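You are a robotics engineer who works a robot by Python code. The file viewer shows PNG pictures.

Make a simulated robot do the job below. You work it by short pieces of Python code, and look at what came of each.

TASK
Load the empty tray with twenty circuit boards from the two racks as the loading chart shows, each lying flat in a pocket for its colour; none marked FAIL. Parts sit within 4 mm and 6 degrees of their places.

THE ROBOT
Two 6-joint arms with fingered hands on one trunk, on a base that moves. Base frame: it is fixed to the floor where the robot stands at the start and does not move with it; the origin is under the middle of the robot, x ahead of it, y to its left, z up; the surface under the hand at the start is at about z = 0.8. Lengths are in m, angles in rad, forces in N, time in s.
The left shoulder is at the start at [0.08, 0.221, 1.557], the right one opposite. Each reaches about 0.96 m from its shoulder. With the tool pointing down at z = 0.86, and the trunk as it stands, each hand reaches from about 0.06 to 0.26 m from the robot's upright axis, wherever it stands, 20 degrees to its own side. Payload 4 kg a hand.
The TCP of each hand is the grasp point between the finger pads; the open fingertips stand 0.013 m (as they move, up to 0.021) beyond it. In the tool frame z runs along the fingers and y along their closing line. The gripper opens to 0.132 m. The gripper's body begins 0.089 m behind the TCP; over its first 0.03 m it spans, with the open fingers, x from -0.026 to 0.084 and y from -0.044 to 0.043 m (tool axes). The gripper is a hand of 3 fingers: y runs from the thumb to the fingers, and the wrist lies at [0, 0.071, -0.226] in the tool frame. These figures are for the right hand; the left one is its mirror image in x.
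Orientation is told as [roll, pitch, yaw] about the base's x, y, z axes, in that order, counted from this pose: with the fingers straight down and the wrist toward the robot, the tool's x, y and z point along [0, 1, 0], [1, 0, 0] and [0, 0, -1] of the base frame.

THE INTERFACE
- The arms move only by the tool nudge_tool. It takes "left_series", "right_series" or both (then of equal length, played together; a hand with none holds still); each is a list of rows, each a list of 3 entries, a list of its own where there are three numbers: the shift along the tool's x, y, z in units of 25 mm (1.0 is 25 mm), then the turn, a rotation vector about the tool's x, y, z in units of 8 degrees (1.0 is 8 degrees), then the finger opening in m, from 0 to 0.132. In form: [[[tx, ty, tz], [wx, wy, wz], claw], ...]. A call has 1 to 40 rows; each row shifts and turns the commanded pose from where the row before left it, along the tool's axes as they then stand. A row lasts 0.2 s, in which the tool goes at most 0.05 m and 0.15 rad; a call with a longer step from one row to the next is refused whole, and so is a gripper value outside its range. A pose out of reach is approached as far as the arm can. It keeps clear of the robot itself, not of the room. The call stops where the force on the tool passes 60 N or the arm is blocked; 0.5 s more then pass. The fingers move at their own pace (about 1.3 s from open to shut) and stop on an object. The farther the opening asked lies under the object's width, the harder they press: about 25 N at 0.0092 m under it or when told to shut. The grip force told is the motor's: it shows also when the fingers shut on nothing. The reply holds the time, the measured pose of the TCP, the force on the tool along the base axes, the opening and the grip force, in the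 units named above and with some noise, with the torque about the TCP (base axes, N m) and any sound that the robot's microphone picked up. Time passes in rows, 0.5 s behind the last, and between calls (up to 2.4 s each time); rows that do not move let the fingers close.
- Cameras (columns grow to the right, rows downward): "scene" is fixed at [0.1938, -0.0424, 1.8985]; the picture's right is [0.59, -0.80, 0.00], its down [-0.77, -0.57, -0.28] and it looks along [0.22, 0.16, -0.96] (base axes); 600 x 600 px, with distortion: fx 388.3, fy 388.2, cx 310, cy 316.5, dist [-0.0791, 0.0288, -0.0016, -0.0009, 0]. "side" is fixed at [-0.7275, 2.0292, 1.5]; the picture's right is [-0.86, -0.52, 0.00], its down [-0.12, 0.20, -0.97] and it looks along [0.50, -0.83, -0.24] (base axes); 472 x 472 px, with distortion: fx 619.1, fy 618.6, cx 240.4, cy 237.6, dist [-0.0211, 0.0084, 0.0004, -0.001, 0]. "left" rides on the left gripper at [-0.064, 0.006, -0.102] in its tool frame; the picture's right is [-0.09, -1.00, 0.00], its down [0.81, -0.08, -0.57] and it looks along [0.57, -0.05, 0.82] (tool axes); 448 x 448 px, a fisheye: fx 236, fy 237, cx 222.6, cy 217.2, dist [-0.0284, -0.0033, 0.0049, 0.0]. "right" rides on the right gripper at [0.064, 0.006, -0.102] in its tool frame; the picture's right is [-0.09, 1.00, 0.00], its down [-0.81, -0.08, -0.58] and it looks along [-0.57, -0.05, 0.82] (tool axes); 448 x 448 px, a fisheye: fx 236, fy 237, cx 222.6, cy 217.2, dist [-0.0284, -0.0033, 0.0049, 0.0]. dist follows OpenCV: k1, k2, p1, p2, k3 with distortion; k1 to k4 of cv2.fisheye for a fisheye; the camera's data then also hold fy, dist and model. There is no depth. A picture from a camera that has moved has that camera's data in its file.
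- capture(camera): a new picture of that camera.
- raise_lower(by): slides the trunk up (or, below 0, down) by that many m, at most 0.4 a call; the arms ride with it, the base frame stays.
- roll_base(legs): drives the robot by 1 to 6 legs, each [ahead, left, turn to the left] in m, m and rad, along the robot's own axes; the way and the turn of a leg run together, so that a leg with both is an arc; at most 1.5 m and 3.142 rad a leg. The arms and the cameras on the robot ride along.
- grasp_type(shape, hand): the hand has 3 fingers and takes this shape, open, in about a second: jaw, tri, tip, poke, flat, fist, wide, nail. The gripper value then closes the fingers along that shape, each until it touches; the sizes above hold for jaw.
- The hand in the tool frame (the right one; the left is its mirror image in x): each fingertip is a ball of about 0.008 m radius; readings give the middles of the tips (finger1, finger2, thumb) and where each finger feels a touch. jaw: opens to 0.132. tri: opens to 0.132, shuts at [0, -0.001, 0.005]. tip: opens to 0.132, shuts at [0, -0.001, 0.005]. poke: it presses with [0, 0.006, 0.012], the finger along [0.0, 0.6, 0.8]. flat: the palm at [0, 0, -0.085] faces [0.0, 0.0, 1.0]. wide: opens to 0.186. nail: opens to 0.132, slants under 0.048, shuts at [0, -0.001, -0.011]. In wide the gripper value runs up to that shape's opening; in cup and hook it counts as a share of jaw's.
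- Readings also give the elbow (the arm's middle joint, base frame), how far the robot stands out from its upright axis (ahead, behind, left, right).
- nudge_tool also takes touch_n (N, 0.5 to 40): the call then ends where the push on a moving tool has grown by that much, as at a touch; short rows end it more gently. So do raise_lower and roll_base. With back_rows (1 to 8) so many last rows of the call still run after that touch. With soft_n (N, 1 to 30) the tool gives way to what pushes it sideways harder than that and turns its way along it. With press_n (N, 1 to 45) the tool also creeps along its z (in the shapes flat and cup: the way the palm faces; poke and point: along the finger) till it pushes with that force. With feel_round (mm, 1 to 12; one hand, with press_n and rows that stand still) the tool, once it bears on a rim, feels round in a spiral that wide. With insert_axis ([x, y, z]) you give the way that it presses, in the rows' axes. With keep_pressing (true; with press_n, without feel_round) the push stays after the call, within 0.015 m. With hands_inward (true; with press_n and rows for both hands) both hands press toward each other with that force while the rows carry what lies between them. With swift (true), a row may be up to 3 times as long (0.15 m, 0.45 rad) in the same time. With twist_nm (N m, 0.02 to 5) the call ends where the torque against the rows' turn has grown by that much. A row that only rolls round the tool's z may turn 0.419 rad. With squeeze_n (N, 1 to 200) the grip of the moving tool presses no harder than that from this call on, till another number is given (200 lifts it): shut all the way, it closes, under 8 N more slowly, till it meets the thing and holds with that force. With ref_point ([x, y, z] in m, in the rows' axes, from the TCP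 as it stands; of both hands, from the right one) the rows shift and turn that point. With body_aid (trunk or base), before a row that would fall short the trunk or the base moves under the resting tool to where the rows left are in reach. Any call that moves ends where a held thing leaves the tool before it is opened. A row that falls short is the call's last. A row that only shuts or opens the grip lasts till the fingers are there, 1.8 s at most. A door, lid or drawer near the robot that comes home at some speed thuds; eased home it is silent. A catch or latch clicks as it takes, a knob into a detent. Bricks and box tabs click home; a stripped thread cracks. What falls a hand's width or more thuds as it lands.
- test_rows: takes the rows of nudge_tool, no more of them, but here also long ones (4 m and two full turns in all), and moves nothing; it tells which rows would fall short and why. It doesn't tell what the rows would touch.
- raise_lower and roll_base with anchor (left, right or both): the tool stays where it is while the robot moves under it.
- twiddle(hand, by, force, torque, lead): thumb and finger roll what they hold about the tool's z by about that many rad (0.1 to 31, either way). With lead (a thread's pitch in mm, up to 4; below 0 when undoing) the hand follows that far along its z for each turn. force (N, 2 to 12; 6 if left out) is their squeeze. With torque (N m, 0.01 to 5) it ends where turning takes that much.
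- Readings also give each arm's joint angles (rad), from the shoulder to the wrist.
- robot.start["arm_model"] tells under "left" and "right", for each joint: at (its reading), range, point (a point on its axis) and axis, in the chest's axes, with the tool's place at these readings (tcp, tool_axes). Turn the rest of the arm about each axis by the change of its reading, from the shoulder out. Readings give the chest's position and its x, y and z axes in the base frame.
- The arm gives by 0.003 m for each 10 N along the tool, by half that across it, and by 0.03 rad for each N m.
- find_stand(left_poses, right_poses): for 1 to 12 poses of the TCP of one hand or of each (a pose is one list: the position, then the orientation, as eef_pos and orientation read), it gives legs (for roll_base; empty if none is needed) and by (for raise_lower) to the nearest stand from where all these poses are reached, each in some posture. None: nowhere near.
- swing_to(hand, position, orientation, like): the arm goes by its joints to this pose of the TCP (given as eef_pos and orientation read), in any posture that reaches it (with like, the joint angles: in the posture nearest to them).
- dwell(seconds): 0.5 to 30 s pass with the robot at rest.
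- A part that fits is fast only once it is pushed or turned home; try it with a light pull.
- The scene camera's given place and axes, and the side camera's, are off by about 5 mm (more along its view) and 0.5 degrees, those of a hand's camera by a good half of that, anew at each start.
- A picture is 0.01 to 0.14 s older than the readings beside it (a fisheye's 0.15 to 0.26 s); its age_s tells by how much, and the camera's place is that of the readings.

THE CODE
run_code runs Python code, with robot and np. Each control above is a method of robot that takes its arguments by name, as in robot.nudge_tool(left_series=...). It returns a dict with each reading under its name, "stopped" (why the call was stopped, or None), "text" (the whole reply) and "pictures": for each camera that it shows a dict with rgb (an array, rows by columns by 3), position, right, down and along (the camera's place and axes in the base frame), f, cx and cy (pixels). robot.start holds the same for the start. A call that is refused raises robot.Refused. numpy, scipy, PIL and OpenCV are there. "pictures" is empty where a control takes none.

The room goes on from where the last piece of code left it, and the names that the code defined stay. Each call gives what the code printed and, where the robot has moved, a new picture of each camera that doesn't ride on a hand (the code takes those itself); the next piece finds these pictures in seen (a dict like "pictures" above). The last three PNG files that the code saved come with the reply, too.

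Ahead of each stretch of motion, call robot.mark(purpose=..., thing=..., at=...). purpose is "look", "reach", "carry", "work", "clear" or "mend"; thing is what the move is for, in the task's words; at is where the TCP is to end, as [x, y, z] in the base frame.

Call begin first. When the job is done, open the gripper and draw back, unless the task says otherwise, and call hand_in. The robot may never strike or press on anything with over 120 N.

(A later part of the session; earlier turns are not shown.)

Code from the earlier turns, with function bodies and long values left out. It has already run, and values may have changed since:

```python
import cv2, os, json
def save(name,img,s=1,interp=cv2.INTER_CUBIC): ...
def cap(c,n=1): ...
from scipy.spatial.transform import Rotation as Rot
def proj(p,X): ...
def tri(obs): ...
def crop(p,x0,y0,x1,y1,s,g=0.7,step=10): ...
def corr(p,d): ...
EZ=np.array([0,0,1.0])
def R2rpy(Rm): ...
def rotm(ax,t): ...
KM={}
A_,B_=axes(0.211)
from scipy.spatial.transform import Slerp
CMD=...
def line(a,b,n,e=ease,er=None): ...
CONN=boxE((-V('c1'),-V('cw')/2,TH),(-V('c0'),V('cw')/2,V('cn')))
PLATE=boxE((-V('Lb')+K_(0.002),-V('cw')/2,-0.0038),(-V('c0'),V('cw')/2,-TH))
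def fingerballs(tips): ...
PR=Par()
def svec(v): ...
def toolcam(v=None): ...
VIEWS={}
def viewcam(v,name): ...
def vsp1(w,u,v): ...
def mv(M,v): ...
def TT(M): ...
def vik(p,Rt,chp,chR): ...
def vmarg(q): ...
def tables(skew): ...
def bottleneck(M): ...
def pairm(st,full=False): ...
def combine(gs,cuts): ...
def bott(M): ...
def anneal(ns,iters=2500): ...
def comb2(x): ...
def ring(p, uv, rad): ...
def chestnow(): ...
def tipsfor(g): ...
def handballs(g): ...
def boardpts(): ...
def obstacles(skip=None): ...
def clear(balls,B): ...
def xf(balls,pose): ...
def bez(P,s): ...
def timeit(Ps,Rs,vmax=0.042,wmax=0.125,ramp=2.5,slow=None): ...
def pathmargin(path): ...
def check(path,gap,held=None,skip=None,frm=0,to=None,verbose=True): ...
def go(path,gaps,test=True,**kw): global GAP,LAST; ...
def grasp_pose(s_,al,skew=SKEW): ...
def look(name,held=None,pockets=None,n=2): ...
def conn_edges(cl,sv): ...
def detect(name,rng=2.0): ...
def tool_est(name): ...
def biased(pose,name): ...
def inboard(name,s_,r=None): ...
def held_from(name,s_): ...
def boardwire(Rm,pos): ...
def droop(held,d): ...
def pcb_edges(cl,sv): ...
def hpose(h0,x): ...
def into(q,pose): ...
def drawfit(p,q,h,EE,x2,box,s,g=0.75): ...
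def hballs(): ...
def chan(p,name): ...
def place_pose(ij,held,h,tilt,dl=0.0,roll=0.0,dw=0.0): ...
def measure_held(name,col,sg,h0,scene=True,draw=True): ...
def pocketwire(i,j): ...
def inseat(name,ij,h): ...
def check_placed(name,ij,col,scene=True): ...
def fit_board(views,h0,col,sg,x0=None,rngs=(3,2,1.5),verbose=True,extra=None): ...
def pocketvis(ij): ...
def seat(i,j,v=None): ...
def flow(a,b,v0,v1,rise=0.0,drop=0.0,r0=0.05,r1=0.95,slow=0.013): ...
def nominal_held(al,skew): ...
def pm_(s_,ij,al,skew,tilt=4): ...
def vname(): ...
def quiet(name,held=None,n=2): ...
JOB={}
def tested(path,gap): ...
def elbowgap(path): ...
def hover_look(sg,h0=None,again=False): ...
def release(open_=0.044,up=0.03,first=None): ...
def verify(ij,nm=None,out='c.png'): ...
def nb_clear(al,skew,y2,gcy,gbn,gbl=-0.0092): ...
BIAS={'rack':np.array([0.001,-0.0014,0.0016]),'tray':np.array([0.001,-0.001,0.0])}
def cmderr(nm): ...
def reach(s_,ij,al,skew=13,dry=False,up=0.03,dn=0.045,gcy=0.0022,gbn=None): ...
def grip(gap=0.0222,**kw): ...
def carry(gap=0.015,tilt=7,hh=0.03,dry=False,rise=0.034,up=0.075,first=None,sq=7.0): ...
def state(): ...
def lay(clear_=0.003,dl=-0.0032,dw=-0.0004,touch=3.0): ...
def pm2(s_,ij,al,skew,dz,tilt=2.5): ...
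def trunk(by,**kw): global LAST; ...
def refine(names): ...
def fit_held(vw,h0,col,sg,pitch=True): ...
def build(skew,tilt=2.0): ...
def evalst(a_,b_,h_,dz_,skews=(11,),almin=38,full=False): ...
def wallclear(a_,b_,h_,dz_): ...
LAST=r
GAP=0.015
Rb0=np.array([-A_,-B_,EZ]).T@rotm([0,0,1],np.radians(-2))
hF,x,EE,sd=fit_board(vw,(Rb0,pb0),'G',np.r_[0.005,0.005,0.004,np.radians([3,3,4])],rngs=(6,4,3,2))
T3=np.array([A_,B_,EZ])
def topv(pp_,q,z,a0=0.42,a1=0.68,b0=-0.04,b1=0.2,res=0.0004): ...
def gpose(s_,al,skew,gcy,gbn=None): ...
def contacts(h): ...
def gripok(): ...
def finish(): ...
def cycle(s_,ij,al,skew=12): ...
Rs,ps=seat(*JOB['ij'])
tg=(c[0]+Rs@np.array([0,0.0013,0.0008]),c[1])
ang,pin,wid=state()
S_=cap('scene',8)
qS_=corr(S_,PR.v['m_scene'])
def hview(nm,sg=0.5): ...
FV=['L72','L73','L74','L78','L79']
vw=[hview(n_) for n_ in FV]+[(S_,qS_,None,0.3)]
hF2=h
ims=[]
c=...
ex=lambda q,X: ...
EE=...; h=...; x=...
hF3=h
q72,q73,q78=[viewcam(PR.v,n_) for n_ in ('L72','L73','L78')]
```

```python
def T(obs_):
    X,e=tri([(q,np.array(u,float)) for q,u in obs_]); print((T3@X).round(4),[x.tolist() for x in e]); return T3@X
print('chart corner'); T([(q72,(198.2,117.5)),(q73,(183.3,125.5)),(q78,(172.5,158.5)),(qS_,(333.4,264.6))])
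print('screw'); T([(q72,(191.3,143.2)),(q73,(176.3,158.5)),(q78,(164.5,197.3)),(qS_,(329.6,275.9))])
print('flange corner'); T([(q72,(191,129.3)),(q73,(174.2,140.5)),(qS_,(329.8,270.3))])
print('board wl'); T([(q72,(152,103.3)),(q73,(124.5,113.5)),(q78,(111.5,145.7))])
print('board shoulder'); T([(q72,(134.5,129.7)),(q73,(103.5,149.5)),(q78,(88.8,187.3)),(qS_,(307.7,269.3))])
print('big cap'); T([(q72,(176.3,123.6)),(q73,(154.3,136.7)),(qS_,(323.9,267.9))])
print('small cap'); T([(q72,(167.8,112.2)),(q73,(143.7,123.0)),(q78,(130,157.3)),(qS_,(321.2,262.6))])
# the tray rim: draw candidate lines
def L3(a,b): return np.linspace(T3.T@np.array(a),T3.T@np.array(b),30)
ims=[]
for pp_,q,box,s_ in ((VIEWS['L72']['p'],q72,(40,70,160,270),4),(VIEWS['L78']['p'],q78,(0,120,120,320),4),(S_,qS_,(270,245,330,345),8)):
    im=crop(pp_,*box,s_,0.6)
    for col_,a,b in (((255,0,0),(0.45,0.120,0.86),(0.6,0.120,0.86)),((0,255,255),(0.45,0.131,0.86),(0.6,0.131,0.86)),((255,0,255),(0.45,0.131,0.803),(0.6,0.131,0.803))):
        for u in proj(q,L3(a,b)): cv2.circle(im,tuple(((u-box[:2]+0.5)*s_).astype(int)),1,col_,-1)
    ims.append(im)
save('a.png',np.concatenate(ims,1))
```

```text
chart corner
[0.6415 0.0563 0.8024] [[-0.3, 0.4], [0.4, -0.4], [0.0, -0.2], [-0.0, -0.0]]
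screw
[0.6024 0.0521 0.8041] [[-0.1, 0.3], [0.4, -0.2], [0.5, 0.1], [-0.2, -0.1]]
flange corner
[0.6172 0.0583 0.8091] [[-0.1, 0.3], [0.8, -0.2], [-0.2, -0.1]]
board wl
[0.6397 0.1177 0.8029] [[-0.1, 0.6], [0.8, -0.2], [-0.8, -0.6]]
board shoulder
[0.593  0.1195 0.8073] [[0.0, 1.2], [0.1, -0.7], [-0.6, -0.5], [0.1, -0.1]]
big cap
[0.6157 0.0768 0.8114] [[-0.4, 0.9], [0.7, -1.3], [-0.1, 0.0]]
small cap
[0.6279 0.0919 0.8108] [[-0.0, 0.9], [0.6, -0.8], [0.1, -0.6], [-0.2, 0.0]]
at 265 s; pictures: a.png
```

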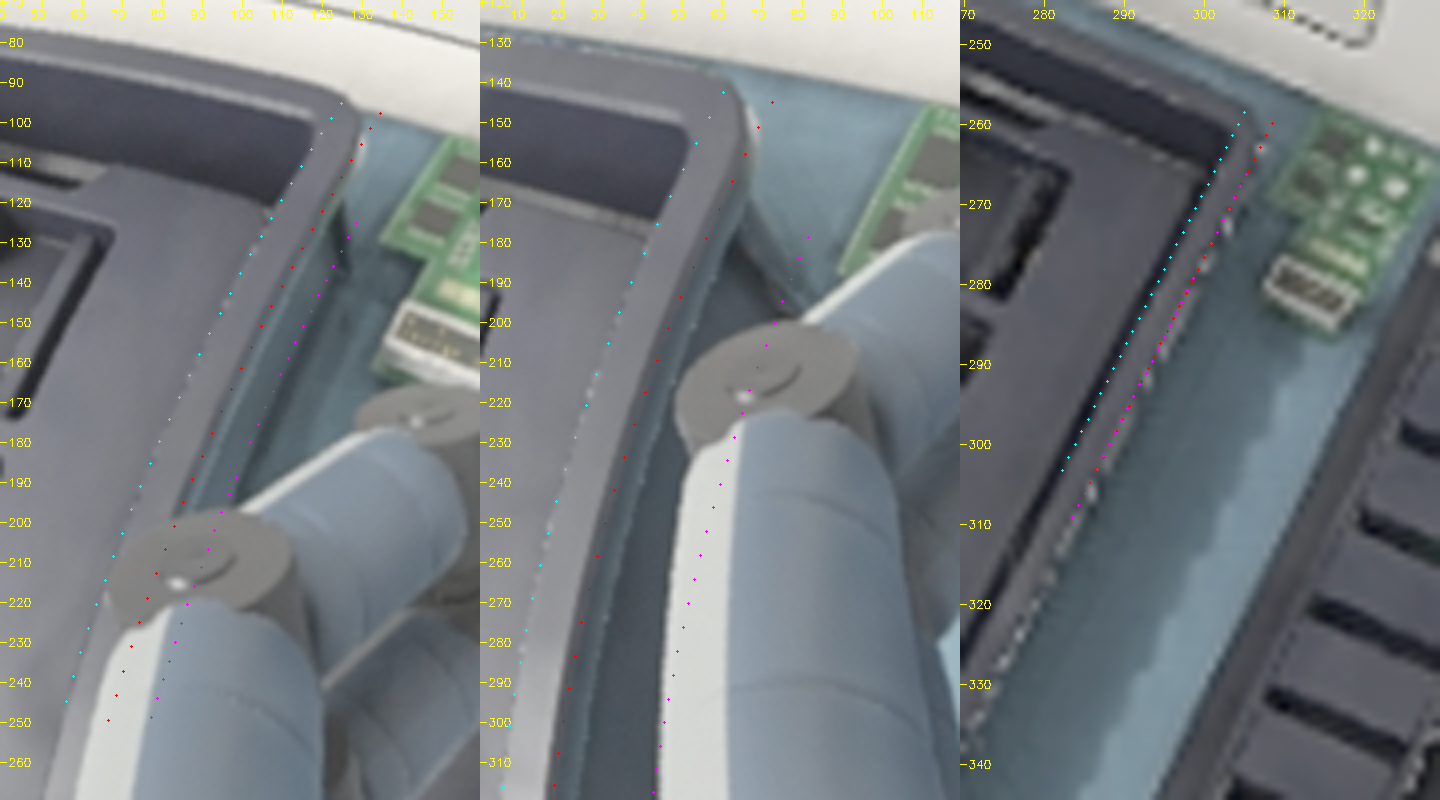

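```python
save('a.png',np.concatenate([crop(VIEWS['L73']['p'],350,180,448,390,5,0.7),crop(VIEWS['L78']['p'],350,200,448,410,5,0.7)],1))
D_=cap('side',8); save('b.png',crop(D_,195,232,305,292,10,0.7))
```

```text
at 265 s; pictures: a.png, b.png
```

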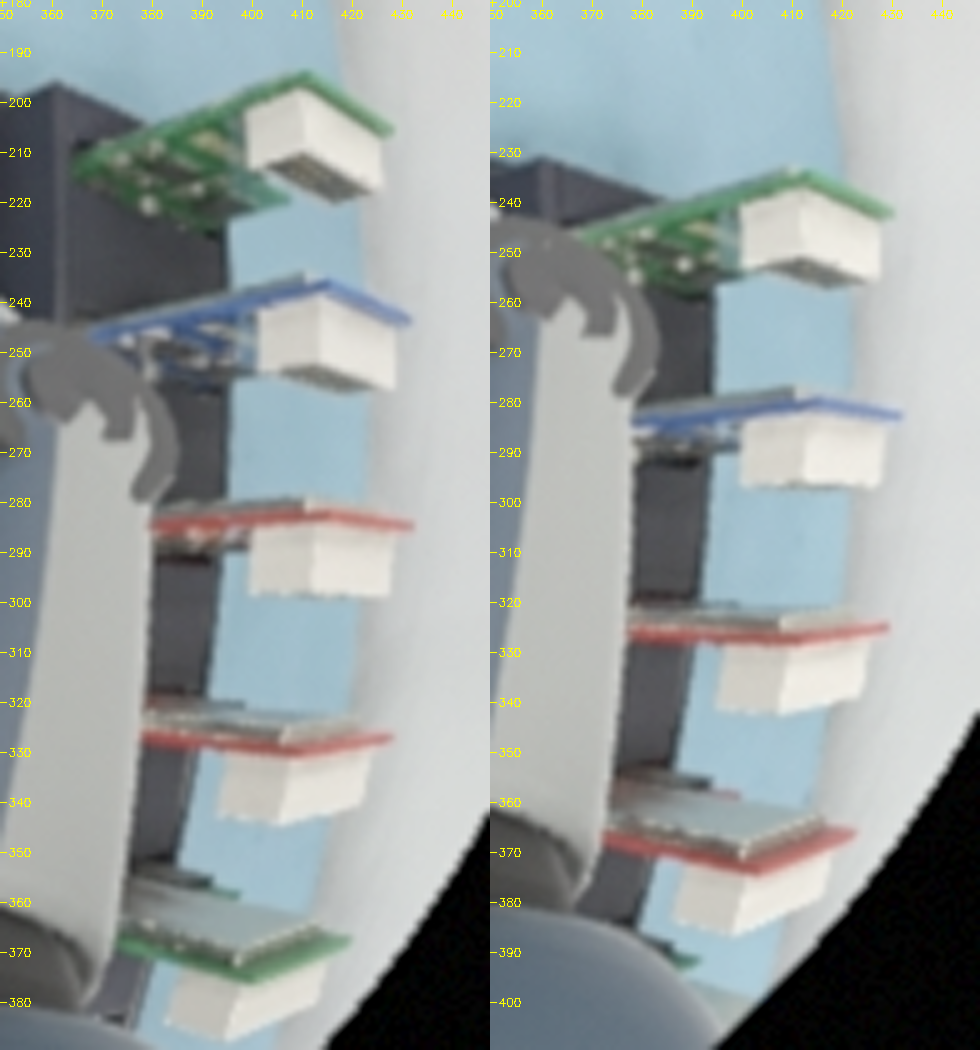

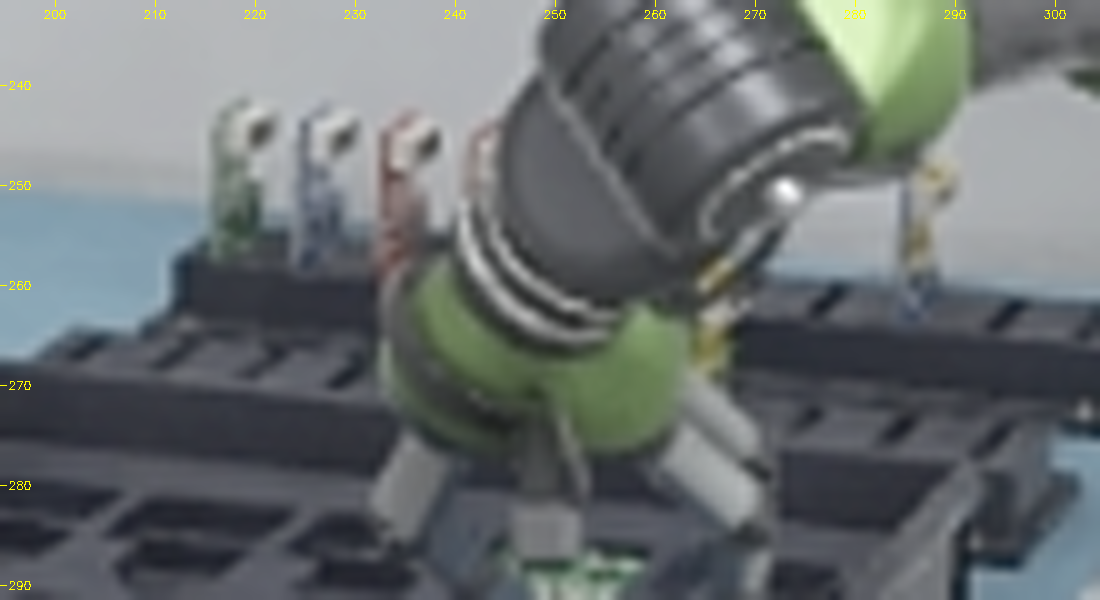

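```python
sv=svec(PR.v); print('PLATE',PLATE[0]@sv,PLATE[1]@sv,'CONN',CONN[0]@sv,CONN[1]@sv); print(KM['left']['rg'].round(2).tolist())
for n_ in ('L73','L74','L75','L77','L78','L79','L80','L72','L65','L66'): print(n_,VIEWS[n_]['r']['left_finger_gap'],VIEWS[n_]['r']['left_fingertips'])
def heldB(opt,pitch,nin=0.0088):
    # tool axes in the board frame; opt 1: fingers on the inner face, thumb outside
    sgn=-1 if opt==1 else 1
    z=np.array([-np.sin(pitch),0,-np.cos(pitch)]); y=sgn*np.array([np.cos(pitch),0,-np.sin(pitch)]); x=np.cross(y,z); Rg=np.array([x,y,z]).T
    tin=np.array([0,0.0145,0.005]) if opt==1 else np.array([0,-0.0155,0.004])
    pt=np.array([-0.0161-0.0075,0,nin])-Rg@tin
    return Rg.T,-Rg.T@pt
def toolfor(hb,held): 
    Rt=hb[0]@held[0].T; return hb[1]-Rt@held[1],Rt
hFlat=(Rb0@rotm([0,0,1],np.radians(-0.3)),T3.T@np.array([0.5555,0.087,0.807]))
cp0,cR0=chestnow()
for opt in (1,2):
    hB=heldB(opt,np.radians(5)); g=toolfor(hFlat,hB); print('opt',opt,T3@g[0],R2rpy(g[1]))
    for dz in (0,-0.05,-0.1,-0.15,-0.2,-0.25,-0.3):
        row=[]
        for ps_ in ([g,(g[0]+EZ*0.09,g[1])],)+tuple([toolfor(seat(*ij),hB),(toolfor(seat(*ij),hB)[0]+EZ*0.05,toolfor(seat(*ij),hB)[1])] for ij in ((1,2),(0,3),(4,3))):
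            q=vik(np.array([a for a,_ in ps_]),np.array([b for _,b in ps_]),cp0+EZ*dz,cR0); row.append((vmarg(q).round(2).tolist(),q[0,[3,4,5,6]].round(2).tolist()))
        print(dz,row)
```

```text
PLATE [-0.081  -0.0156 -0.0038] [-0.0023  0.0156 -0.0008] CONN [-0.0161 -0.0156  0.0008] [-0.0023  0.0156  0.0116]
[[-1.87, 1.87], [-1.15, 2.16], [0.0, 0.0], [0.03, 2.57], [-2.86, 2.86], [-2.01, 2.01], [-3.0, 3.0]]
L73 0.0458 [[-0.0126, 0.03, 0.0044], [0.0122, 0.0311, 0.0051], [-0.0008, -0.0331, 0.0046]]
L74 0.0229 [[-0.0124, 0.0228, 0.0063], [0.0124, 0.0168, 0.0043], [-0.0001, -0.02, 0.0042]]
L75 0.0228 [[-0.0124, 0.0228, 0.0063], [0.0124, 0.0168, 0.0043], [-0.0001, -0.02, 0.0042]]
L77 0.043 [[-0.0122, 0.03, 0.0045], [0.0116, 0.0299, 0.0054], [0.0, -0.0308, 0.0044]]
L78 0.0447 [[-0.0122, 0.03, 0.0045], [0.0126, 0.031, 0.0052], [-0.0006, -0.0316, 0.0042]]
L79 0.0262 [[-0.012, 0.0223, 0.005], [0.0122, 0.0158, 0.0034], [-0.0003, -0.0214, 0.0036]]
L80 0.0242 [[-0.0128, 0.0208, 0.0057], [0.0125, 0.0154, 0.0042], [-0.0006, -0.0212, 0.0046]]
L72 0.0175 [[-0.0115, 0.0168, 0.0037], [0.0117, 0.0135, 0.0048], [-0.0003, -0.0141, 0.0024]]
L65 0.045 [[-0.0124, 0.0311, 0.0051], [0.012, 0.0319, 0.0053], [-0.0002, -0.0316, 0.0041]]
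L66 0.0248 [[-0.0121, 0.0234, 0.0052], [0.012, 0.0165, 0.0027], [0.0, -0.0198, 0.0034]]
opt 1 [0.5642 0.0867 0.8195] [ 0.     -0.0873  0.1709]
0 [([0.19, -0.16], [0.61, 0.1, -1.82, 0.17]), ([-1.45, -1.37], [1.49, -0.59, -1.38, 4.46]), ([-1.73, -1.64], [1.33, -0.61, -1.53, 4.73]), ([-1.73, -1.65], [1.99, -0.61, -1.48, 4.74])]
-0.05 [([-0.03, -0.31], [0.92, 0.11, -2.04, 0.2]), ([-1.37, -1.29], [1.65, -0.58, -1.5, 4.38]), ([-1.64, -1.56], [1.49, -0.61, -1.65, 4.64]), ([-1.65, -1.57], [2.15, -0.61, -1.59, 4.66])]
-0.1 [([-0.2, -0.45], [1.11, 0.12, -2.2, 0.22]), ([-1.29, -1.22], [1.78, -0.58, -1.62, 4.3]), ([-1.56, -1.47], [1.63, -0.63, -1.76, 4.56]), ([-1.57, -1.48], [2.29, -0.62, -1.71, 4.57])]
-0.15 [([-0.34, -0.57], [1.26, 0.14, -2.35, 0.24]), ([-1.22, -1.13], [1.89, -0.59, -1.74, 4.22]), ([-1.47, -1.38], [1.74, -0.65, -1.88, 4.47]), ([-1.48, -1.36], [2.43, -0.64, -1.84, 4.48])]
-0.2 [([-0.47, -0.69], [1.37, 0.16, -2.48, 0.27]), ([-1.13, -1.04], [1.98, -0.61, -1.86, 4.14]), ([-1.38, -1.28], [1.83, -0.68, -1.98, 4.38]), ([-1.36, -1.21], [2.55, -0.68, -1.98, 4.36])]
-0.25 [([-0.6, -0.8], [1.46, 0.2, -2.6, 0.31]), ([-1.04, -0.95], [2.06, -0.64, -1.98, 4.05]), ([-1.28, -1.18], [1.9, -0.72, -2.09, 4.29]), ([-1.21, -1.0], [2.65, -0.75, -2.14, 4.21])]
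-0.3 [([-0.71, -0.9], [1.53, 0.25, -2.72, 0.37]), ([-0.95, -0.84], [2.11, -0.68, -2.09, 3.95]), ([-1.18, -1.06], [1.96, -0.78, -2.18, 4.18]), ([-1.0, -0.68], [2.74, -0.88, -2.3, 4.0])]
opt 2 [0.5633 0.0867 0.8184] [ 0.      0.0873 -2.9707]
0 [([-0.52, -0.43], [1.32, -0.27, -0.68, 3.52]), ([0.1, -0.02], [1.21, 0.66, -1.9, 1.04]), ([0.3, 0.18], [1.18, 0.74, -1.71, 1.26]), ([0.04, -0.07], [1.86, 0.64, -1.97, 1.01])]
-0.05 [([-0.46, -0.4], [1.49, -0.23, -0.83, 3.46]), ([-0.02, -0.13], [1.38, 0.7, -2.02, 1.14]), ([0.18, 0.08], [1.36, 0.77, -1.82, 1.37]), ([-0.07, -0.18], [2.02, 0.68, -2.08, 1.11])]
-0.1 [([-0.42, -0.37], [1.64, -0.2, -0.97, 3.43]), ([-0.13, -0.22], [1.53, 0.75, -2.13, 1.26]), ([0.08, -0.02], [1.51, 0.8, -1.93, 1.48]), ([-0.18, -0.29], [2.16, 0.74, -2.19, 1.22])]
-0.15 [([-0.39, -0.34], [1.77, -0.19, -1.11, 3.39]), ([-0.22, -0.31], [1.64, 0.82, -2.23, 1.38]), ([-0.02, -0.1], [1.63, 0.84, -2.02, 1.59]), ([-0.29, -0.39], [2.29, 0.83, -2.3, 1.36])]
-0.2 [([-0.36, -0.32], [1.88, -0.18, -1.25, 3.37]), ([-0.31, -0.39], [1.74, 0.91, -2.32, 1.51]), ([-0.1, -0.18], [1.72, 0.9, -2.11, 1.71]), ([-0.39, -0.49], [2.41, 0.96, -2.4, 1.54])]
-0.25 [([-0.34, -0.3], [1.97, -0.17, -1.39, 3.34]), ([-0.39, -0.45], [1.82, 1.02, -2.39, 1.67]), ([-0.18, -0.25], [1.8, 0.97, -2.19, 1.83]), ([-0.49, -0.54], [2.51, 1.16, -2.49, 1.8])]
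-0.3 [([-0.31, -0.27], [2.04, -0.17, -1.53, 3.32]), ([-0.45, -0.49], [1.88, 1.15, -2.45, 1.84]), ([-0.25, -0.31], [1.86, 1.05, -2.26, 1.97]), ([-0.54, -0.54], [2.59, 1.43, -2.55, 2.13])]
at 265 s; pictures: none, as the robot has not moved
```

```python
_vik0=vik
def vik(p,Rt,chp,chR):
    q=_vik0(p,Rt,chp,chR); q[...,6]=(q[...,6]+2.6)%(2*np.pi)-2.6; return q
_obst0=obstacles
def obstacles(skip=None):
    B=_obst0(skip); Z=np.zeros(3)
    B+=[('rimR',T3.T,Z,np.array([0.2,0.1185,0.802]),np.array([0.602,0.135,0.861])),('flange',T3.T,Z,np.array([0.23,0.04,0.802]),np.array([0.618,0.0585,0.811]))]
    return B
PIT=np.radians(5.5); hB=heldB(1,PIT)
hG=(hF3[0],hF3[1]); hMid=(Rb0@rotm([0,0,1],np.radians(-0.3)),T3.T@np.array([0.5545,0.0865,0.809]))
gB=toolfor(hMid,hB); GB_OPEN=0.024
def pitched(pose,ang,dp): return (pose[0]+dp,rotm(B_,-ang)@pose[1])
hv=pitched(gB,0,EZ*0.02); pre=pitched(gB,np.radians(14),EZ*0.075-A_*0.025)
for nm_,ps_ in (('g',gB),('hv',hv),('pre',pre)): print(nm_,T3@ps_[0],(T3@ps_[1][:,2]).round(2),pathmargin([ps_])[0],pathmargin([ps_])[1].round(2))
def smooth(keys,slow=None):
    from scipy.interpolate import PchipInterpolator,CubicSpline
    from scipy.spatial.transform import RotationSpline
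    P_=np.array([k[0] for k in keys]); R_=Rot.from_matrix([k[1] for k in keys])
    d=np.r_[0,np.cumsum(np.maximum(np.linalg.norm(np.diff(P_,axis=0),axis=1)/0.04,(R_[:-1].inv()*R_[1:]).magnitude()/0.14))]
    s=np.linspace(0,d[-1],200); Pp_=PchipInterpolator(d,P_)(s); Rr_=Slerp(d,R_)(s).as_matrix()
    dd=np.r_[0,np.cumsum(np.linalg.norm(np.diff(Pp_,axis=0),axis=1))]; sl=np.full(len(s),0.05) if slow is None else slow(dd)
    path=timeit(Pp_,Rr_,slow=sl,ramp=2.0); path[-1]=keys[-1]; return path
c0=CMD['left']
p1=flow(c0,pre,EZ*0.06-B_*0.02,-A_*0.06+B_*0.03+EZ*0.03,r0=0.0,r1=1.0); check(p1,GB_OPEN)
keys=[c0]+p1[2:-2:3]+[pre,hv]
path=smooth(keys,lambda d:np.interp(d[-1]-d,[0,0.05,0.12],[0.012,0.02,0.05])); check(path,GB_OPEN); print(tested(path,GB_OPEN),elbowgap(path))
print(pathmargin(path)[0].round(2)); print(np.array([T3@a for a,_ in path]).round(3))
print(clear(xf(handballs(GB_OPEN),gB),obstacles()))
```

```text
g [0.5632 0.0862 0.8214] [ 0.1 -0.  -1. ] [0.1704] [[-0.01  0.58  0.    0.66  0.1  -1.84  0.17]]
hv [0.5632 0.0862 0.8414] [ 0.1 -0.  -1. ] [0.0778] [[-0.01  0.54  0.    0.79  0.11 -1.93  0.18]]
pre [0.5382 0.0862 0.8964] [ 0.33 -0.   -0.94] [-0.0182] [[-0.04  0.24  0.    1.43  0.07 -2.03  0.24]]
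rows 31 margin -0.04 hand [('rim', 25.1), ('conn', 28.1), ('rimR', 29.5)] board [] arm [('rim', 166.9)] right arm 0.288
rows 35 margin -0.04 hand [('rimR', 11.6), ('rim', 18.4), ('rack', 22.7)] board [] arm [('chart', 92.6)] right arm 0.282
(False, 'left hand would fall short: row 25, 27, 31 (row 25: joint 5 at its end (1 is at the shoulder); short by 0.007 m and 0.07 rad; another posture of the arm reaches the last pose; with body_aid the robot looks for a place from which the rows are in reach)') 0.17500135904948383
[ 0.36  0.33  0.31  0.28  0.27  0.26  0.25  0.24  0.23  0.22  0.2   0.19  0.18  0.16  0.15  0.13  0.11  0.1   0.08  0.06  0.04  0.02  0.01 -0.01 -0.02 -0.03
 -0.04 -0.04 -0.04 -0.02 -0.03 -0.01  0.03  0.06  0.08]
[[0.265 0.374 0.889]
 [0.267 0.369 0.896]
 [0.271 0.362 0.903]
 [0.277 0.354 0.908]
 [0.284 0.345 0.912]
 [0.291 0.335 0.915]
 [0.299 0.325 0.918]
 [0.307 0.315 0.92 ]
 [0.316 0.305 0.922]
 [0.325 0.295 0.923]
 [0.334 0.284 0.924]
 [0.343 0.274 0.925]
 [0.353 0.263 0.925]
 [0.362 0.252 0.925]
 [0.372 0.242 0.925]
 [0.382 0.231 0.925]
 [0.392 0.22  0.925]
 [0.403 0.209 0.924]
 [0.413 0.198 0.924]
 [0.424 0.187 0.923]
 [0.434 0.176 0.921]
 [0.445 0.166 0.92 ]
 [0.456 0.155 0.918]
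 [0.467 0.144 0.917]
 [0.478 0.133 0.914]
 [0.49  0.123 0.912]
 [0.501 0.113 0.909]
 [0.513 0.103 0.906]
 [0.525 0.093 0.903]
 [0.537 0.086 0.897]
 [0.548 0.085 0.882]
 [0.554 0.085 0.866]
 [0.559 0.085 0.853]
 [0.562 0.086 0.844]
 [0.563 0.086 0.841]]
{'(1, 0)': np.float64(0.1428823290391381), '(1, 3)': np.float64(0.15433654690047893), '(0, 7)': np.float64(0.1641508856751948), '(1, 2)': np.float64(0.14284204788680188), '(1, 8)': np.float64(0.2776058995717777), '(1, 1)': np.float64(0.13894788194311875), '(1, 4)': np.float64(0.17219940007085643), 'rack': np.float64(0.01991960134771871), 'rim': np.float64(0.01795442959071332), 'insert': np.float64(0.02606026313165833), 'conn': np.float64(0.223653168835543), 'chart': np.float64(0.03551112268126149), 'table': np.float64(0.0031458698679656203), 'rimR': np.float64(0.01118703979915981), 'flange': np.float64(0.00864793440408966)}
at 265 s; pictures: scene, side
```

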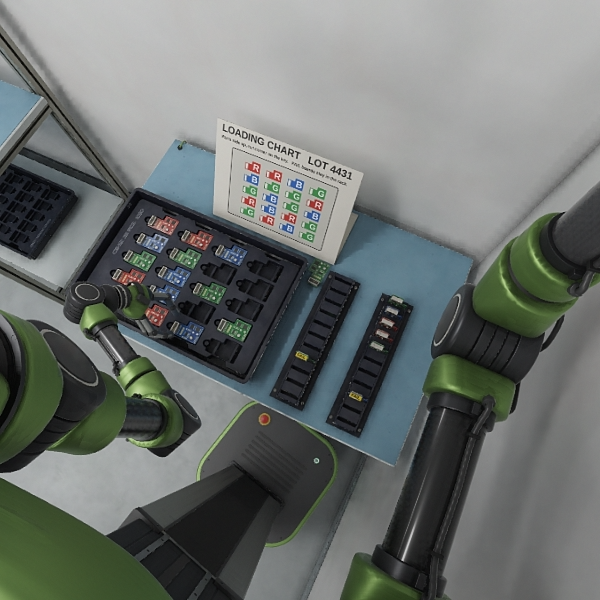

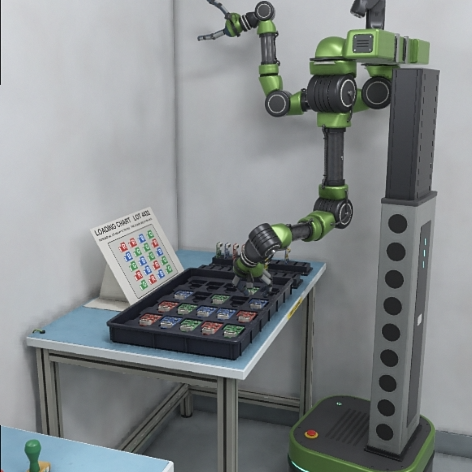

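```python
pre=pitched(gB,np.radians(24),EZ*0.07-A_*0.03); mid=pitched(gB,np.radians(10),EZ*0.04-A_*0.008)
p1=flow(c0,pre,EZ*0.05-B_*0.02,-A_*0.06+B_*0.03+EZ*0.03,r0=0.0,r1=1.0); check(p1,GB_OPEN)
keys=[c0]+p1[2:-2:3]+[pre,mid,hv]
pathB=smooth(keys,lambda d:np.interp(d[-1]-d,[0,0.05,0.12],[0.012,0.02,0.05])); cB=check(pathB,GB_OPEN); print(tested(pathB,GB_OPEN),elbowgap(pathB))
print(pathmargin(pathB)[0].round(2)); print(check(pathB[:6],0.044))
dn=[pitched(gB,0,EZ*z_) for z_ in (0.01,0,-0.006)]; print(tested(pathB+dn,GB_OPEN))
```

```text
rows 31 margin 0.12 hand [('rimR', 22.1), ('rim', 24.8), ('conn', 28.0)] board [] arm [('rim', 166.6)] right arm 0.288
rows 35 margin 0.05 hand [('rimR', 11.6), ('rim', 18.4), ('rack', 22.7)] board [] arm [('chart', 92.6)] right arm 0.282
(True, 'every row is in reach') 0.16498363292557802
[0.36 0.34 0.32 0.3  0.3  0.29 0.29 0.28 0.28 0.28 0.27 0.27 0.26 0.25 0.24 0.23 0.22 0.21 0.19 0.18 0.17 0.15 0.14 0.13 0.13 0.12 0.12 0.12 0.13 0.14 0.09
 0.06 0.05 0.07 0.08]
rows 6 margin 0.29 hand [('rim', 18.8), ('conn', 30.4), ('insert', 33.8)] board [] arm [('rim', 166.3)] right arm 0.288
(np.float64(0.2921171474923634), np.float64(0.018825344793653782), 9, np.float64(0.16626011468403432))
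(True, 'every row is in reach')
at 265 s; pictures: scene, side
```

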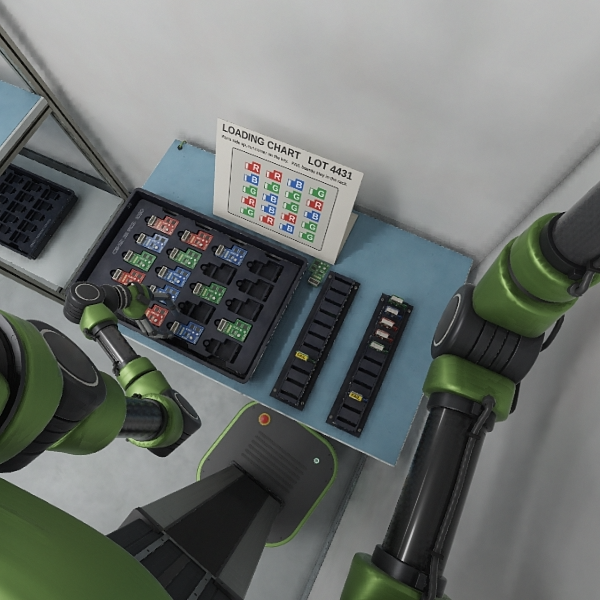

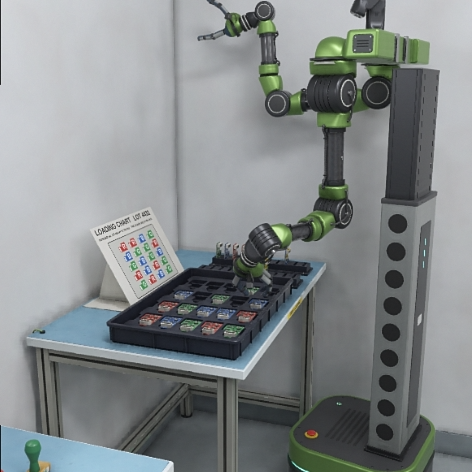

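```python
def carryB(start,held,ij,hh=0.022):
    Rs,ps=seat(*ij); hvp=toolfor((Rs,ps+EZ*hh),held); hvp=(hvp[0]-BIAS['tray'],hvp[1])
    k1=pitched(start,np.radians(10),EZ*0.028-A_*0.008); k2=pitched(start,np.radians(22),EZ*0.062-A_*0.028)
    sl=Slerp([0,1],Rot.from_matrix([k2[1],hvp[1]])); keys=[start,k1,k2]
    for u,v,z_ in ((0.12,0.15,0.902),(0.45,0.55,0.905),(0.85,0.9,0.885)):
        p_=k2[0]*(1-u)+hvp[0]*u; p_[2]=z_; keys.append((p_,sl(v).as_matrix()))
    keys.append(hvp)
    return smooth(keys,lambda d:np.interp(np.minimum(d,d[-1]-d),[0,0.03,0.1],[0.01,0.016,0.03]))
keep=CMD['left']; CMD['left']=pitched(gB,0,EZ*0.012)
try:
    pc=carryB(CMD['left'],hB,(1,2)); check(pc,0.012,hB); check(pc,0.012,droop(hB,np.radians(8)),frm=2); print(pathmargin(pc)[0].round(2),elbowgap(pc))
finally: CMD['left']=keep
print(clear(xf(handballs(0.022),toolfor(seat(1,2),hB)),obstacles()))
```

```text
rows 22 margin -0.00 hand [('rimR', 11.3), ('insert', 15.2), ('table', 16.5)] board [('rimR', -1.9), ('chart', -0.2), ('rim', 4.9)] arm [('chart', 93.7)] right arm 0.282
rows 22 margin -0.00 hand [('rimR', 13.1), ('insert', 15.2), ('rim', 19.7)] board [('rimR', -1.9), ('rim', 4.9), ('insert', 6.2)] arm [('chart', 93.7)] right arm 0.282
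[ 0.1   0.08  0.06  0.06  0.07  0.07  0.03  0.01 -0.    0.    0.02  0.05  0.09  0.15  0.22  0.31  0.38  0.44  0.49  0.54  0.57  0.57] 0.2748946317632582
{'(1, 0)': np.float64(0.46345549729232), '(1, 3)': np.float64(0.4468856833428772), '(0, 7)': np.float64(0.31087953817493974), '(1, 2)': np.float64(0.4499733008111679), '(1, 8)': np.float64(0.4697486932315726), '(1, 1)': np.float64(0.45553488542527504), '(1, 4)': np.float64(0.4464475193005029), 'rack': np.float64(0.29137372793754346), 'rim': np.float64(0.10431567737158183), 'insert': np.float64(-0.0067582843795141925), 'conn': np.float64(0.03218183719440146), 'chart': np.float64(0.15290354257353803), 'table': np.float64(0.026844111284084045), 'rimR': np.float64(0.1961232986923673), 'flange': np.float64(0.2823552138928743)}
at 265 s; pictures: none, as the robot has not moved
```

```python
robot.mark(purpose='mend',thing='green circuit board that fell on the table',at=gB[0].tolist())
r=go(pathB,np.r_[np.full(6,0.044),np.full(len(pathB)-6,GB_OPEN)],test=False); assert not r['stopped']
p=cap('left',3); save('c.png',crop(p,0,0,448,448,2,0.7))
nm=vname()
try: quiet(nm)
except AssertionError as e: print('fit',e)
print(nm,LAST['left_fingertips'])
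```

```text
t 272.7 stopped None err mm [-2.3  3.2 -1.1] mrad [3. 1. 3.] F [0.8, -0.6, 0.2] gap 0.0233 grip 0.0 []
   L84 n 128 rms 0.62 out 0.04 vs cmd [-0.5  0.5 -1.6] [ 4. -0.  2.]
L84 [[-0.012, 0.0197, 0.0052], [0.012, 0.0205, 0.0058], [0.0004, -0.0207, 0.0041]]
at 273 s; pictures: scene, side, c.png
```

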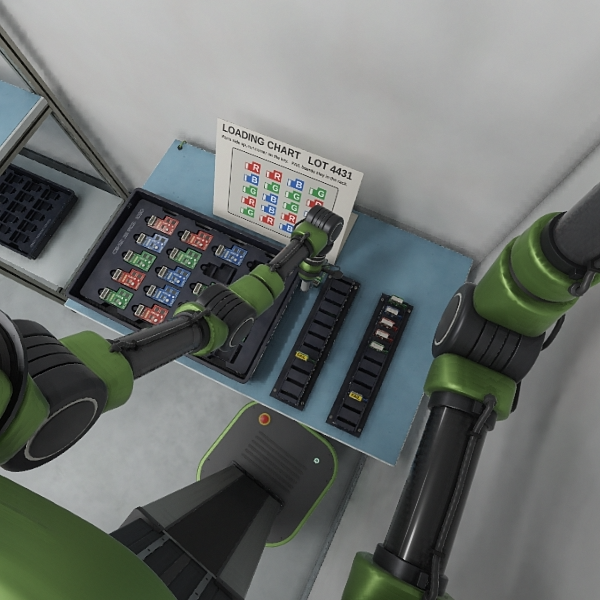

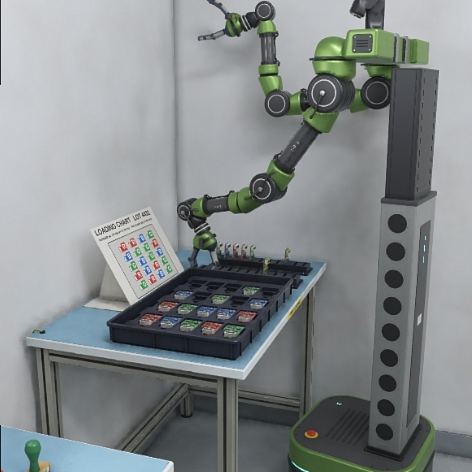

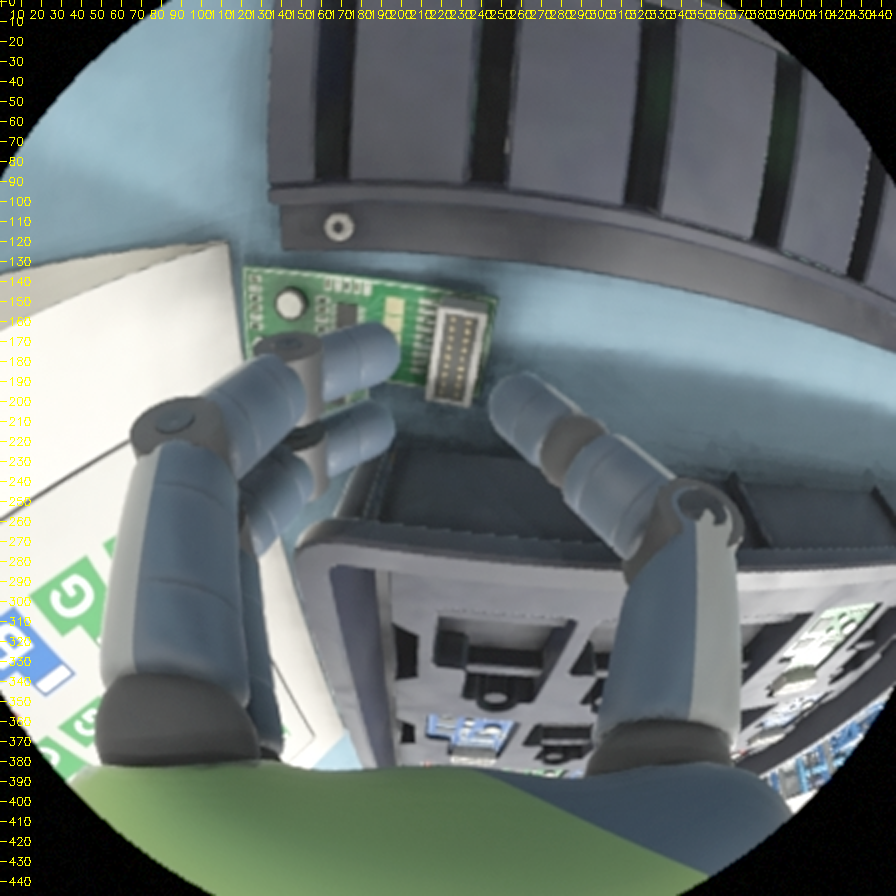

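```python
VH=nm; pe,Re=tool_est(VH); qH=viewcam(PR.v,VH); pH=VIEWS[VH]['p']; print(T3@qH['position'],T3@pe)
print('screw',proj(qH,T3.T@np.array([0.6024,0.0521,0.8041])),proj(qH,T3.T@np.array([0.6024,0.0521,0.810])),'chart corner',proj(qH,T3.T@np.array([0.6415,0.0563,0.8024])))
T([(q72,(191.3,143.2)),(q73,(176.3,158.5)),(q78,(164.5,197.3)),(qS_,(329.6,275.9)),(qH,(169,113))])
T([(q72,(198.2,117.5)),(q73,(183.3,125.5)),(q78,(172.5,158.5)),(qS_,(333.4,264.6)),(qH,(114,120.5))])
v1=hview(VH,0.0)
for start in (hF3,hFlat):
    h,x,EE,sd=fit_board([v1],start,'G',np.r_[0.005,0.005,0.006,np.radians([4,6,4])],rngs=(7,5,3,2,1.5)); print(T3@h[1],(T3@h[0]).round(3).tolist())
hH=h; im1=drawfit(pH,qH,h,EE[0],x[6:8],np.array([110,115,270,235]),6)
h,x,EE,sd=fit_board([hview(VH,1.0)]+vw,h,'G',np.r_[0.005,0.005,0.006,np.radians([4,6,4])],rngs=(3,2,1.5)); print(T3@h[1],(T3@h[0]).round(3).tolist(),x[6:8]); hJ=h
save('a.png',im1)
tips=np.array(LAST['left_fingertips'])@Re.T+pe
for h in (hH,hJ): print(((tips-h[1])@h[0]*1000).round(1).tolist())
```

```text
[0.5561 0.0236 0.9395] [0.5628 0.0868 0.8398]
screw [165.0975 118.426 ] [161.8591 120.4561] chart corner [111.8757 125.4604]
[0.602  0.0514 0.8038] [[0.2, 0.9], [0.9, 0.5], [1.1, 0.8], [-0.1, 0.1], [-3.1, 4.3]]
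[0.6437 0.0562 0.7982] [[-0.3, 1.0], [0.7, 0.5], [0.6, 0.3], [0.2, -0.0], [-1.7, 3.4]]
  board shift mm [-0.1  0.5 -8.2] +- [0.1 0.4 0.6] roll/pitch/yaw [-0.1  5.3 -2.2] +- [1.2 0.5 0.3] n [67] cost 0.18 []
[0.5532 0.0861 0.8018] [[-0.997, -0.078, -0.01], [0.078, -0.997, 0.005], [-0.01, 0.004, 1.0]]
  board shift mm [ 2.3  1.3 -5.2] +- [0.1 0.4 0.7] roll/pitch/yaw [ 0.   0.7 -2.2] +- [1.2 0.5 0.3] n [67] cost 0.17 []
[0.5533 0.0861 0.8017] [[-0.997, -0.078, -0.011], [0.078, -0.997, 0.002], [-0.011, 0.001, 1.0]]
  board shift mm [-0.4 -1.2  0.8] +- [0.2 0.4 0.6] roll/pitch/yaw [ 1.9 -0.2 -0.1] +- [0.7 0.3 0.2] n [66, 29, 21, 27, 12, 16, 20] cost 0.31 [-1.2 -0.8  0.8  0.1 -0.1 -0.2  0.2 -0.  -0.   0.  -0.5  0. ]
[0.5537 0.0871 0.8025] [[-0.997, -0.08, -0.005], [0.079, -0.996, 0.034], [-0.007, 0.033, 0.999]] [ 0.9293 -1.7515]
[[-30.4, 9.8, 34.5], [-30.3, -14.3, 34.1], [10.4, -1.0, 32.2]]
[[-30.0, 11.8, 33.4], [-29.8, -12.2, 33.7], [10.9, 1.0, 31.3]]
at 273 s; pictures: a.png
```

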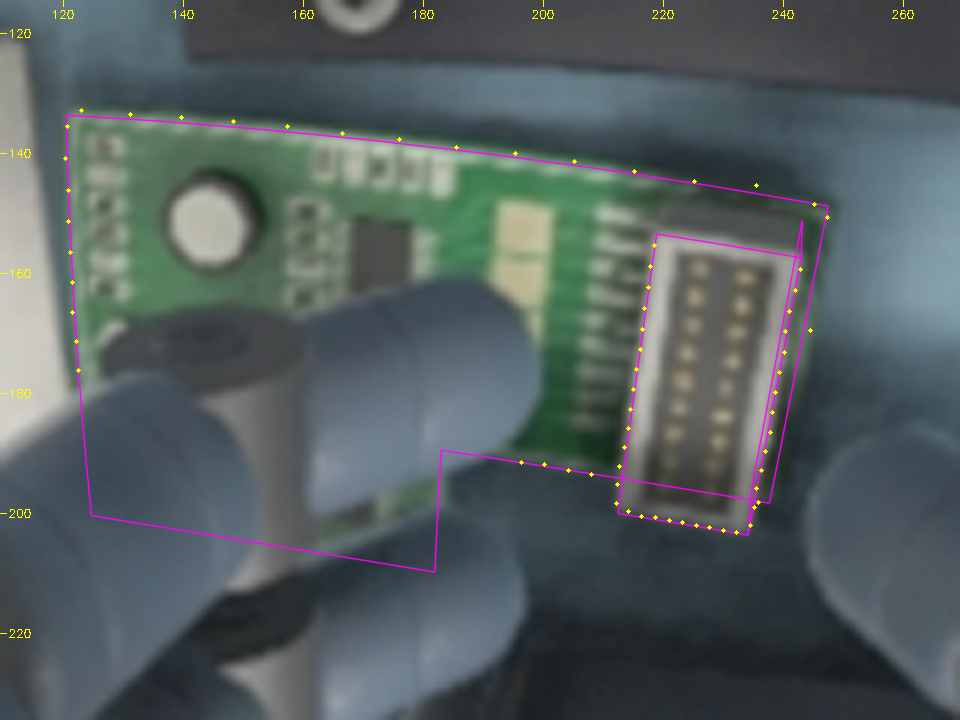

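```python
def reltool(h,nm):
    pe,Re=tool_est(nm); return Re.T@h[0],Re.T@(h[1]-pe)
hrel=reltool(hH,VH); pc_,Rc_=CMD['left']
hW=(Rc_@hrel[0],pc_+Rc_@hrel[1])     # board in the commanded frame
# level it: the table is horizontal
xl=hW[0][:,0].copy(); xl[2]=0; xl/=np.linalg.norm(xl); Rl=np.array([xl,np.cross(EZ,xl),EZ]).T; cpt=hW[1]+hW[0]@[-0.009,0,0.006]; hWl=(Rl,cpt-Rl@[-0.009,0,0.006])
tg=toolfor(hWl,heldB(1,PIT,0.0128)); tg=(tg[0]+Rl@[0.0006,0,0],tg[1]); print(((tg[0]-pc_)@T3.T*1000).round(1),np.degrees(Rot.from_matrix(tg[1]@Rc_.T).as_rotvec()).round(1))
m_=(tg[0]+EZ*0.011,tg[1]); path=line(CMD['left'],m_,2,lambda s:s)+line(m_,tg,3,lambda s:s); check(path,0.02)
r=go(path,0.020,touch_n=2.5)
def lookB(h0,sg=None,rngs=(7,5,3,2,1.5),out='a.png',n=3):
    p=cap('left',n); q=toolcam(); sg=np.r_[0.003,0.003,0.003,np.radians([2,2,3])] if sg is None else sg
    h,x,EE,sd=fit_board([(p,q,fingerballs(LAST['left_fingertips']),0)],h0,'G',sg,rngs=rngs)
    im=drawfit(p,q,h,EE[0],x[6:8],np.array([90,120,290,270]),5); save(out,im)
    print('  tips in board',((np.array(LAST['left_fingertips'])-h[1])@h[0]*1000).round(1).tolist(),'contacts',contacts(h) if LAST.get('left_touch') else None); return h
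pc_,Rc_=CMD['left']; hrel=lookB((Rc_.T@hWl[0],Rc_.T@(hWl[1]-pc_)))
```

```text
[ -1.6  -1.4 -21.6] [ 0.  -0.  -2.3]
rows 5 margin 0.10 hand [('table', 1.7), ('flange', 6.0), ('rimR', 12.0)] board [] arm [('chart', 82.9)] right arm 0.279
t 274.2 stopped None err mm [-0.6  2.4 -0.6] mrad [2. 1. 1.] F [0.3, 1.2, -0.4] gap 0.0197 grip 0.0 []
  board shift mm [ 1.1 -1.4 -1.2] +- [0.1 0.3 0.5] roll/pitch/yaw [ 1.8  0.9 -0. ] +- [1.5 0.4 0.3] n [59] cost 0.19 []
  tips in board [[-28.4, 13.7, 13.9], [-27.7, -10.1, 14.4], [9.1, 1.7, 12.4]] contacts None
at 274 s; pictures: scene, side, a.png
```

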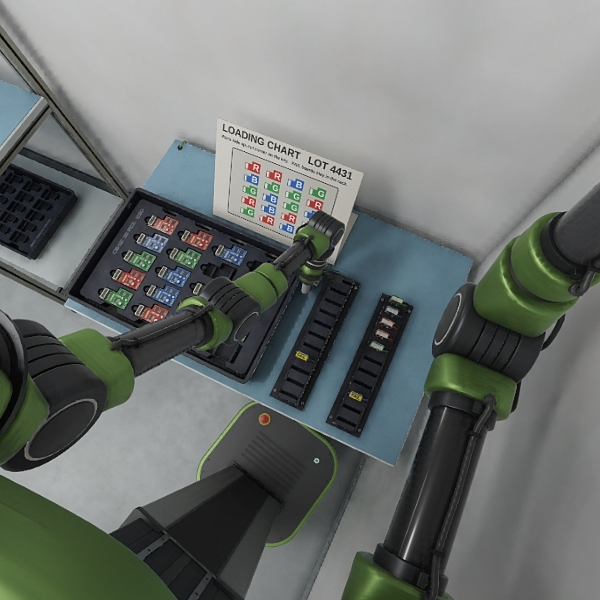

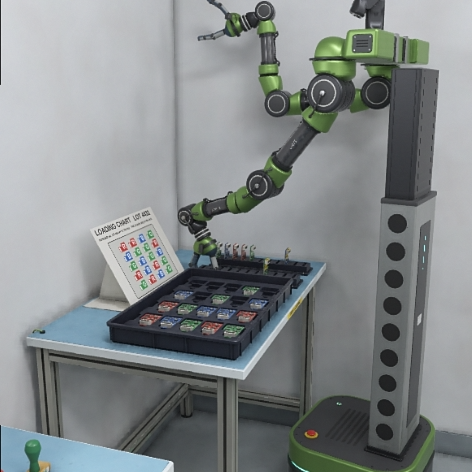

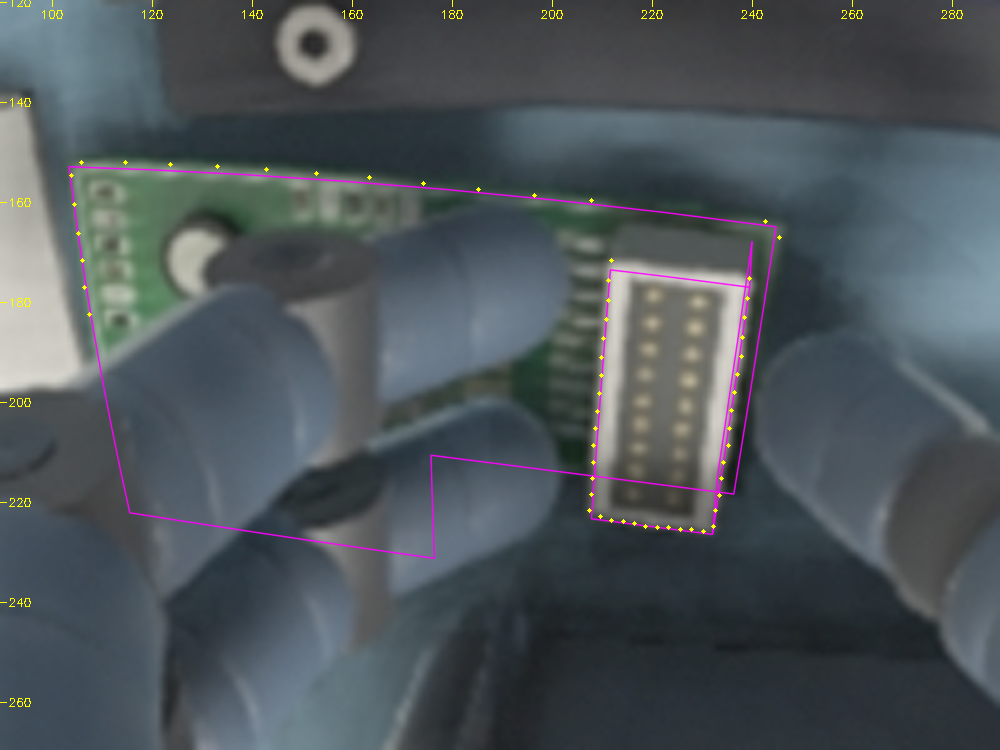

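```python
pc_,Rc_=CMD['left']; Rw=Rc_@hrel[0]
d0=Rw@np.array([0.001,-0.0015,0]); d0[2]=0
path=[(pc_+d0*min(1,k/2)-EZ*z_,Rc_) for k,z_ in enumerate([0.002,0.0035,0.0045,0.0055,0.0063,0.007,0.0077],1)]
r=go(path,GAP,touch_n=2.0); print(r['left_fingertips'],r['left_ft_torque'])
d=Rc_.T@(CMD['left'][0]-pc_); hrel=lookB((hrel[0],hrel[1]-d))
```

```text
t 275.3 stopped stopped in row 3 (left hand): the force on the tool changed by as much as was asked; the commanded pose now lies on the row's line, as far along as the tool got err mm [-0.5  1.7  6.4] mrad [2. 1. 1.] F [0.4, 0.3, 0.8] gap 0.0203 grip 0.0 ['left_touch: [[-0.0124, 0.0165, 0.015], [0.0098, 0.0171, 0.0154], -]']
[[-0.0121, 0.0187, 0.0047], [0.0117, 0.018, 0.0049], [-0.0002, -0.0188, 0.0036]] [0.0, -0.01, -0.02]
  board shift mm [ 0.  -2.5  2.4] +- [0.1 0.3 0.5] roll/pitch/yaw [ 2.  -0.6  0. ] +- [1.3 0.4 0.3] n [67] cost 0.31 []
  tips in board [[-27.0, 13.0, 10.2], [-26.4, -10.7, 11.5], [10.4, 1.0, 8.6]] contacts [[-25.8, 12.6, -0.3], [-26.4, -9.5, 0.9], None]
at 275 s; pictures: scene, side, a.png
```

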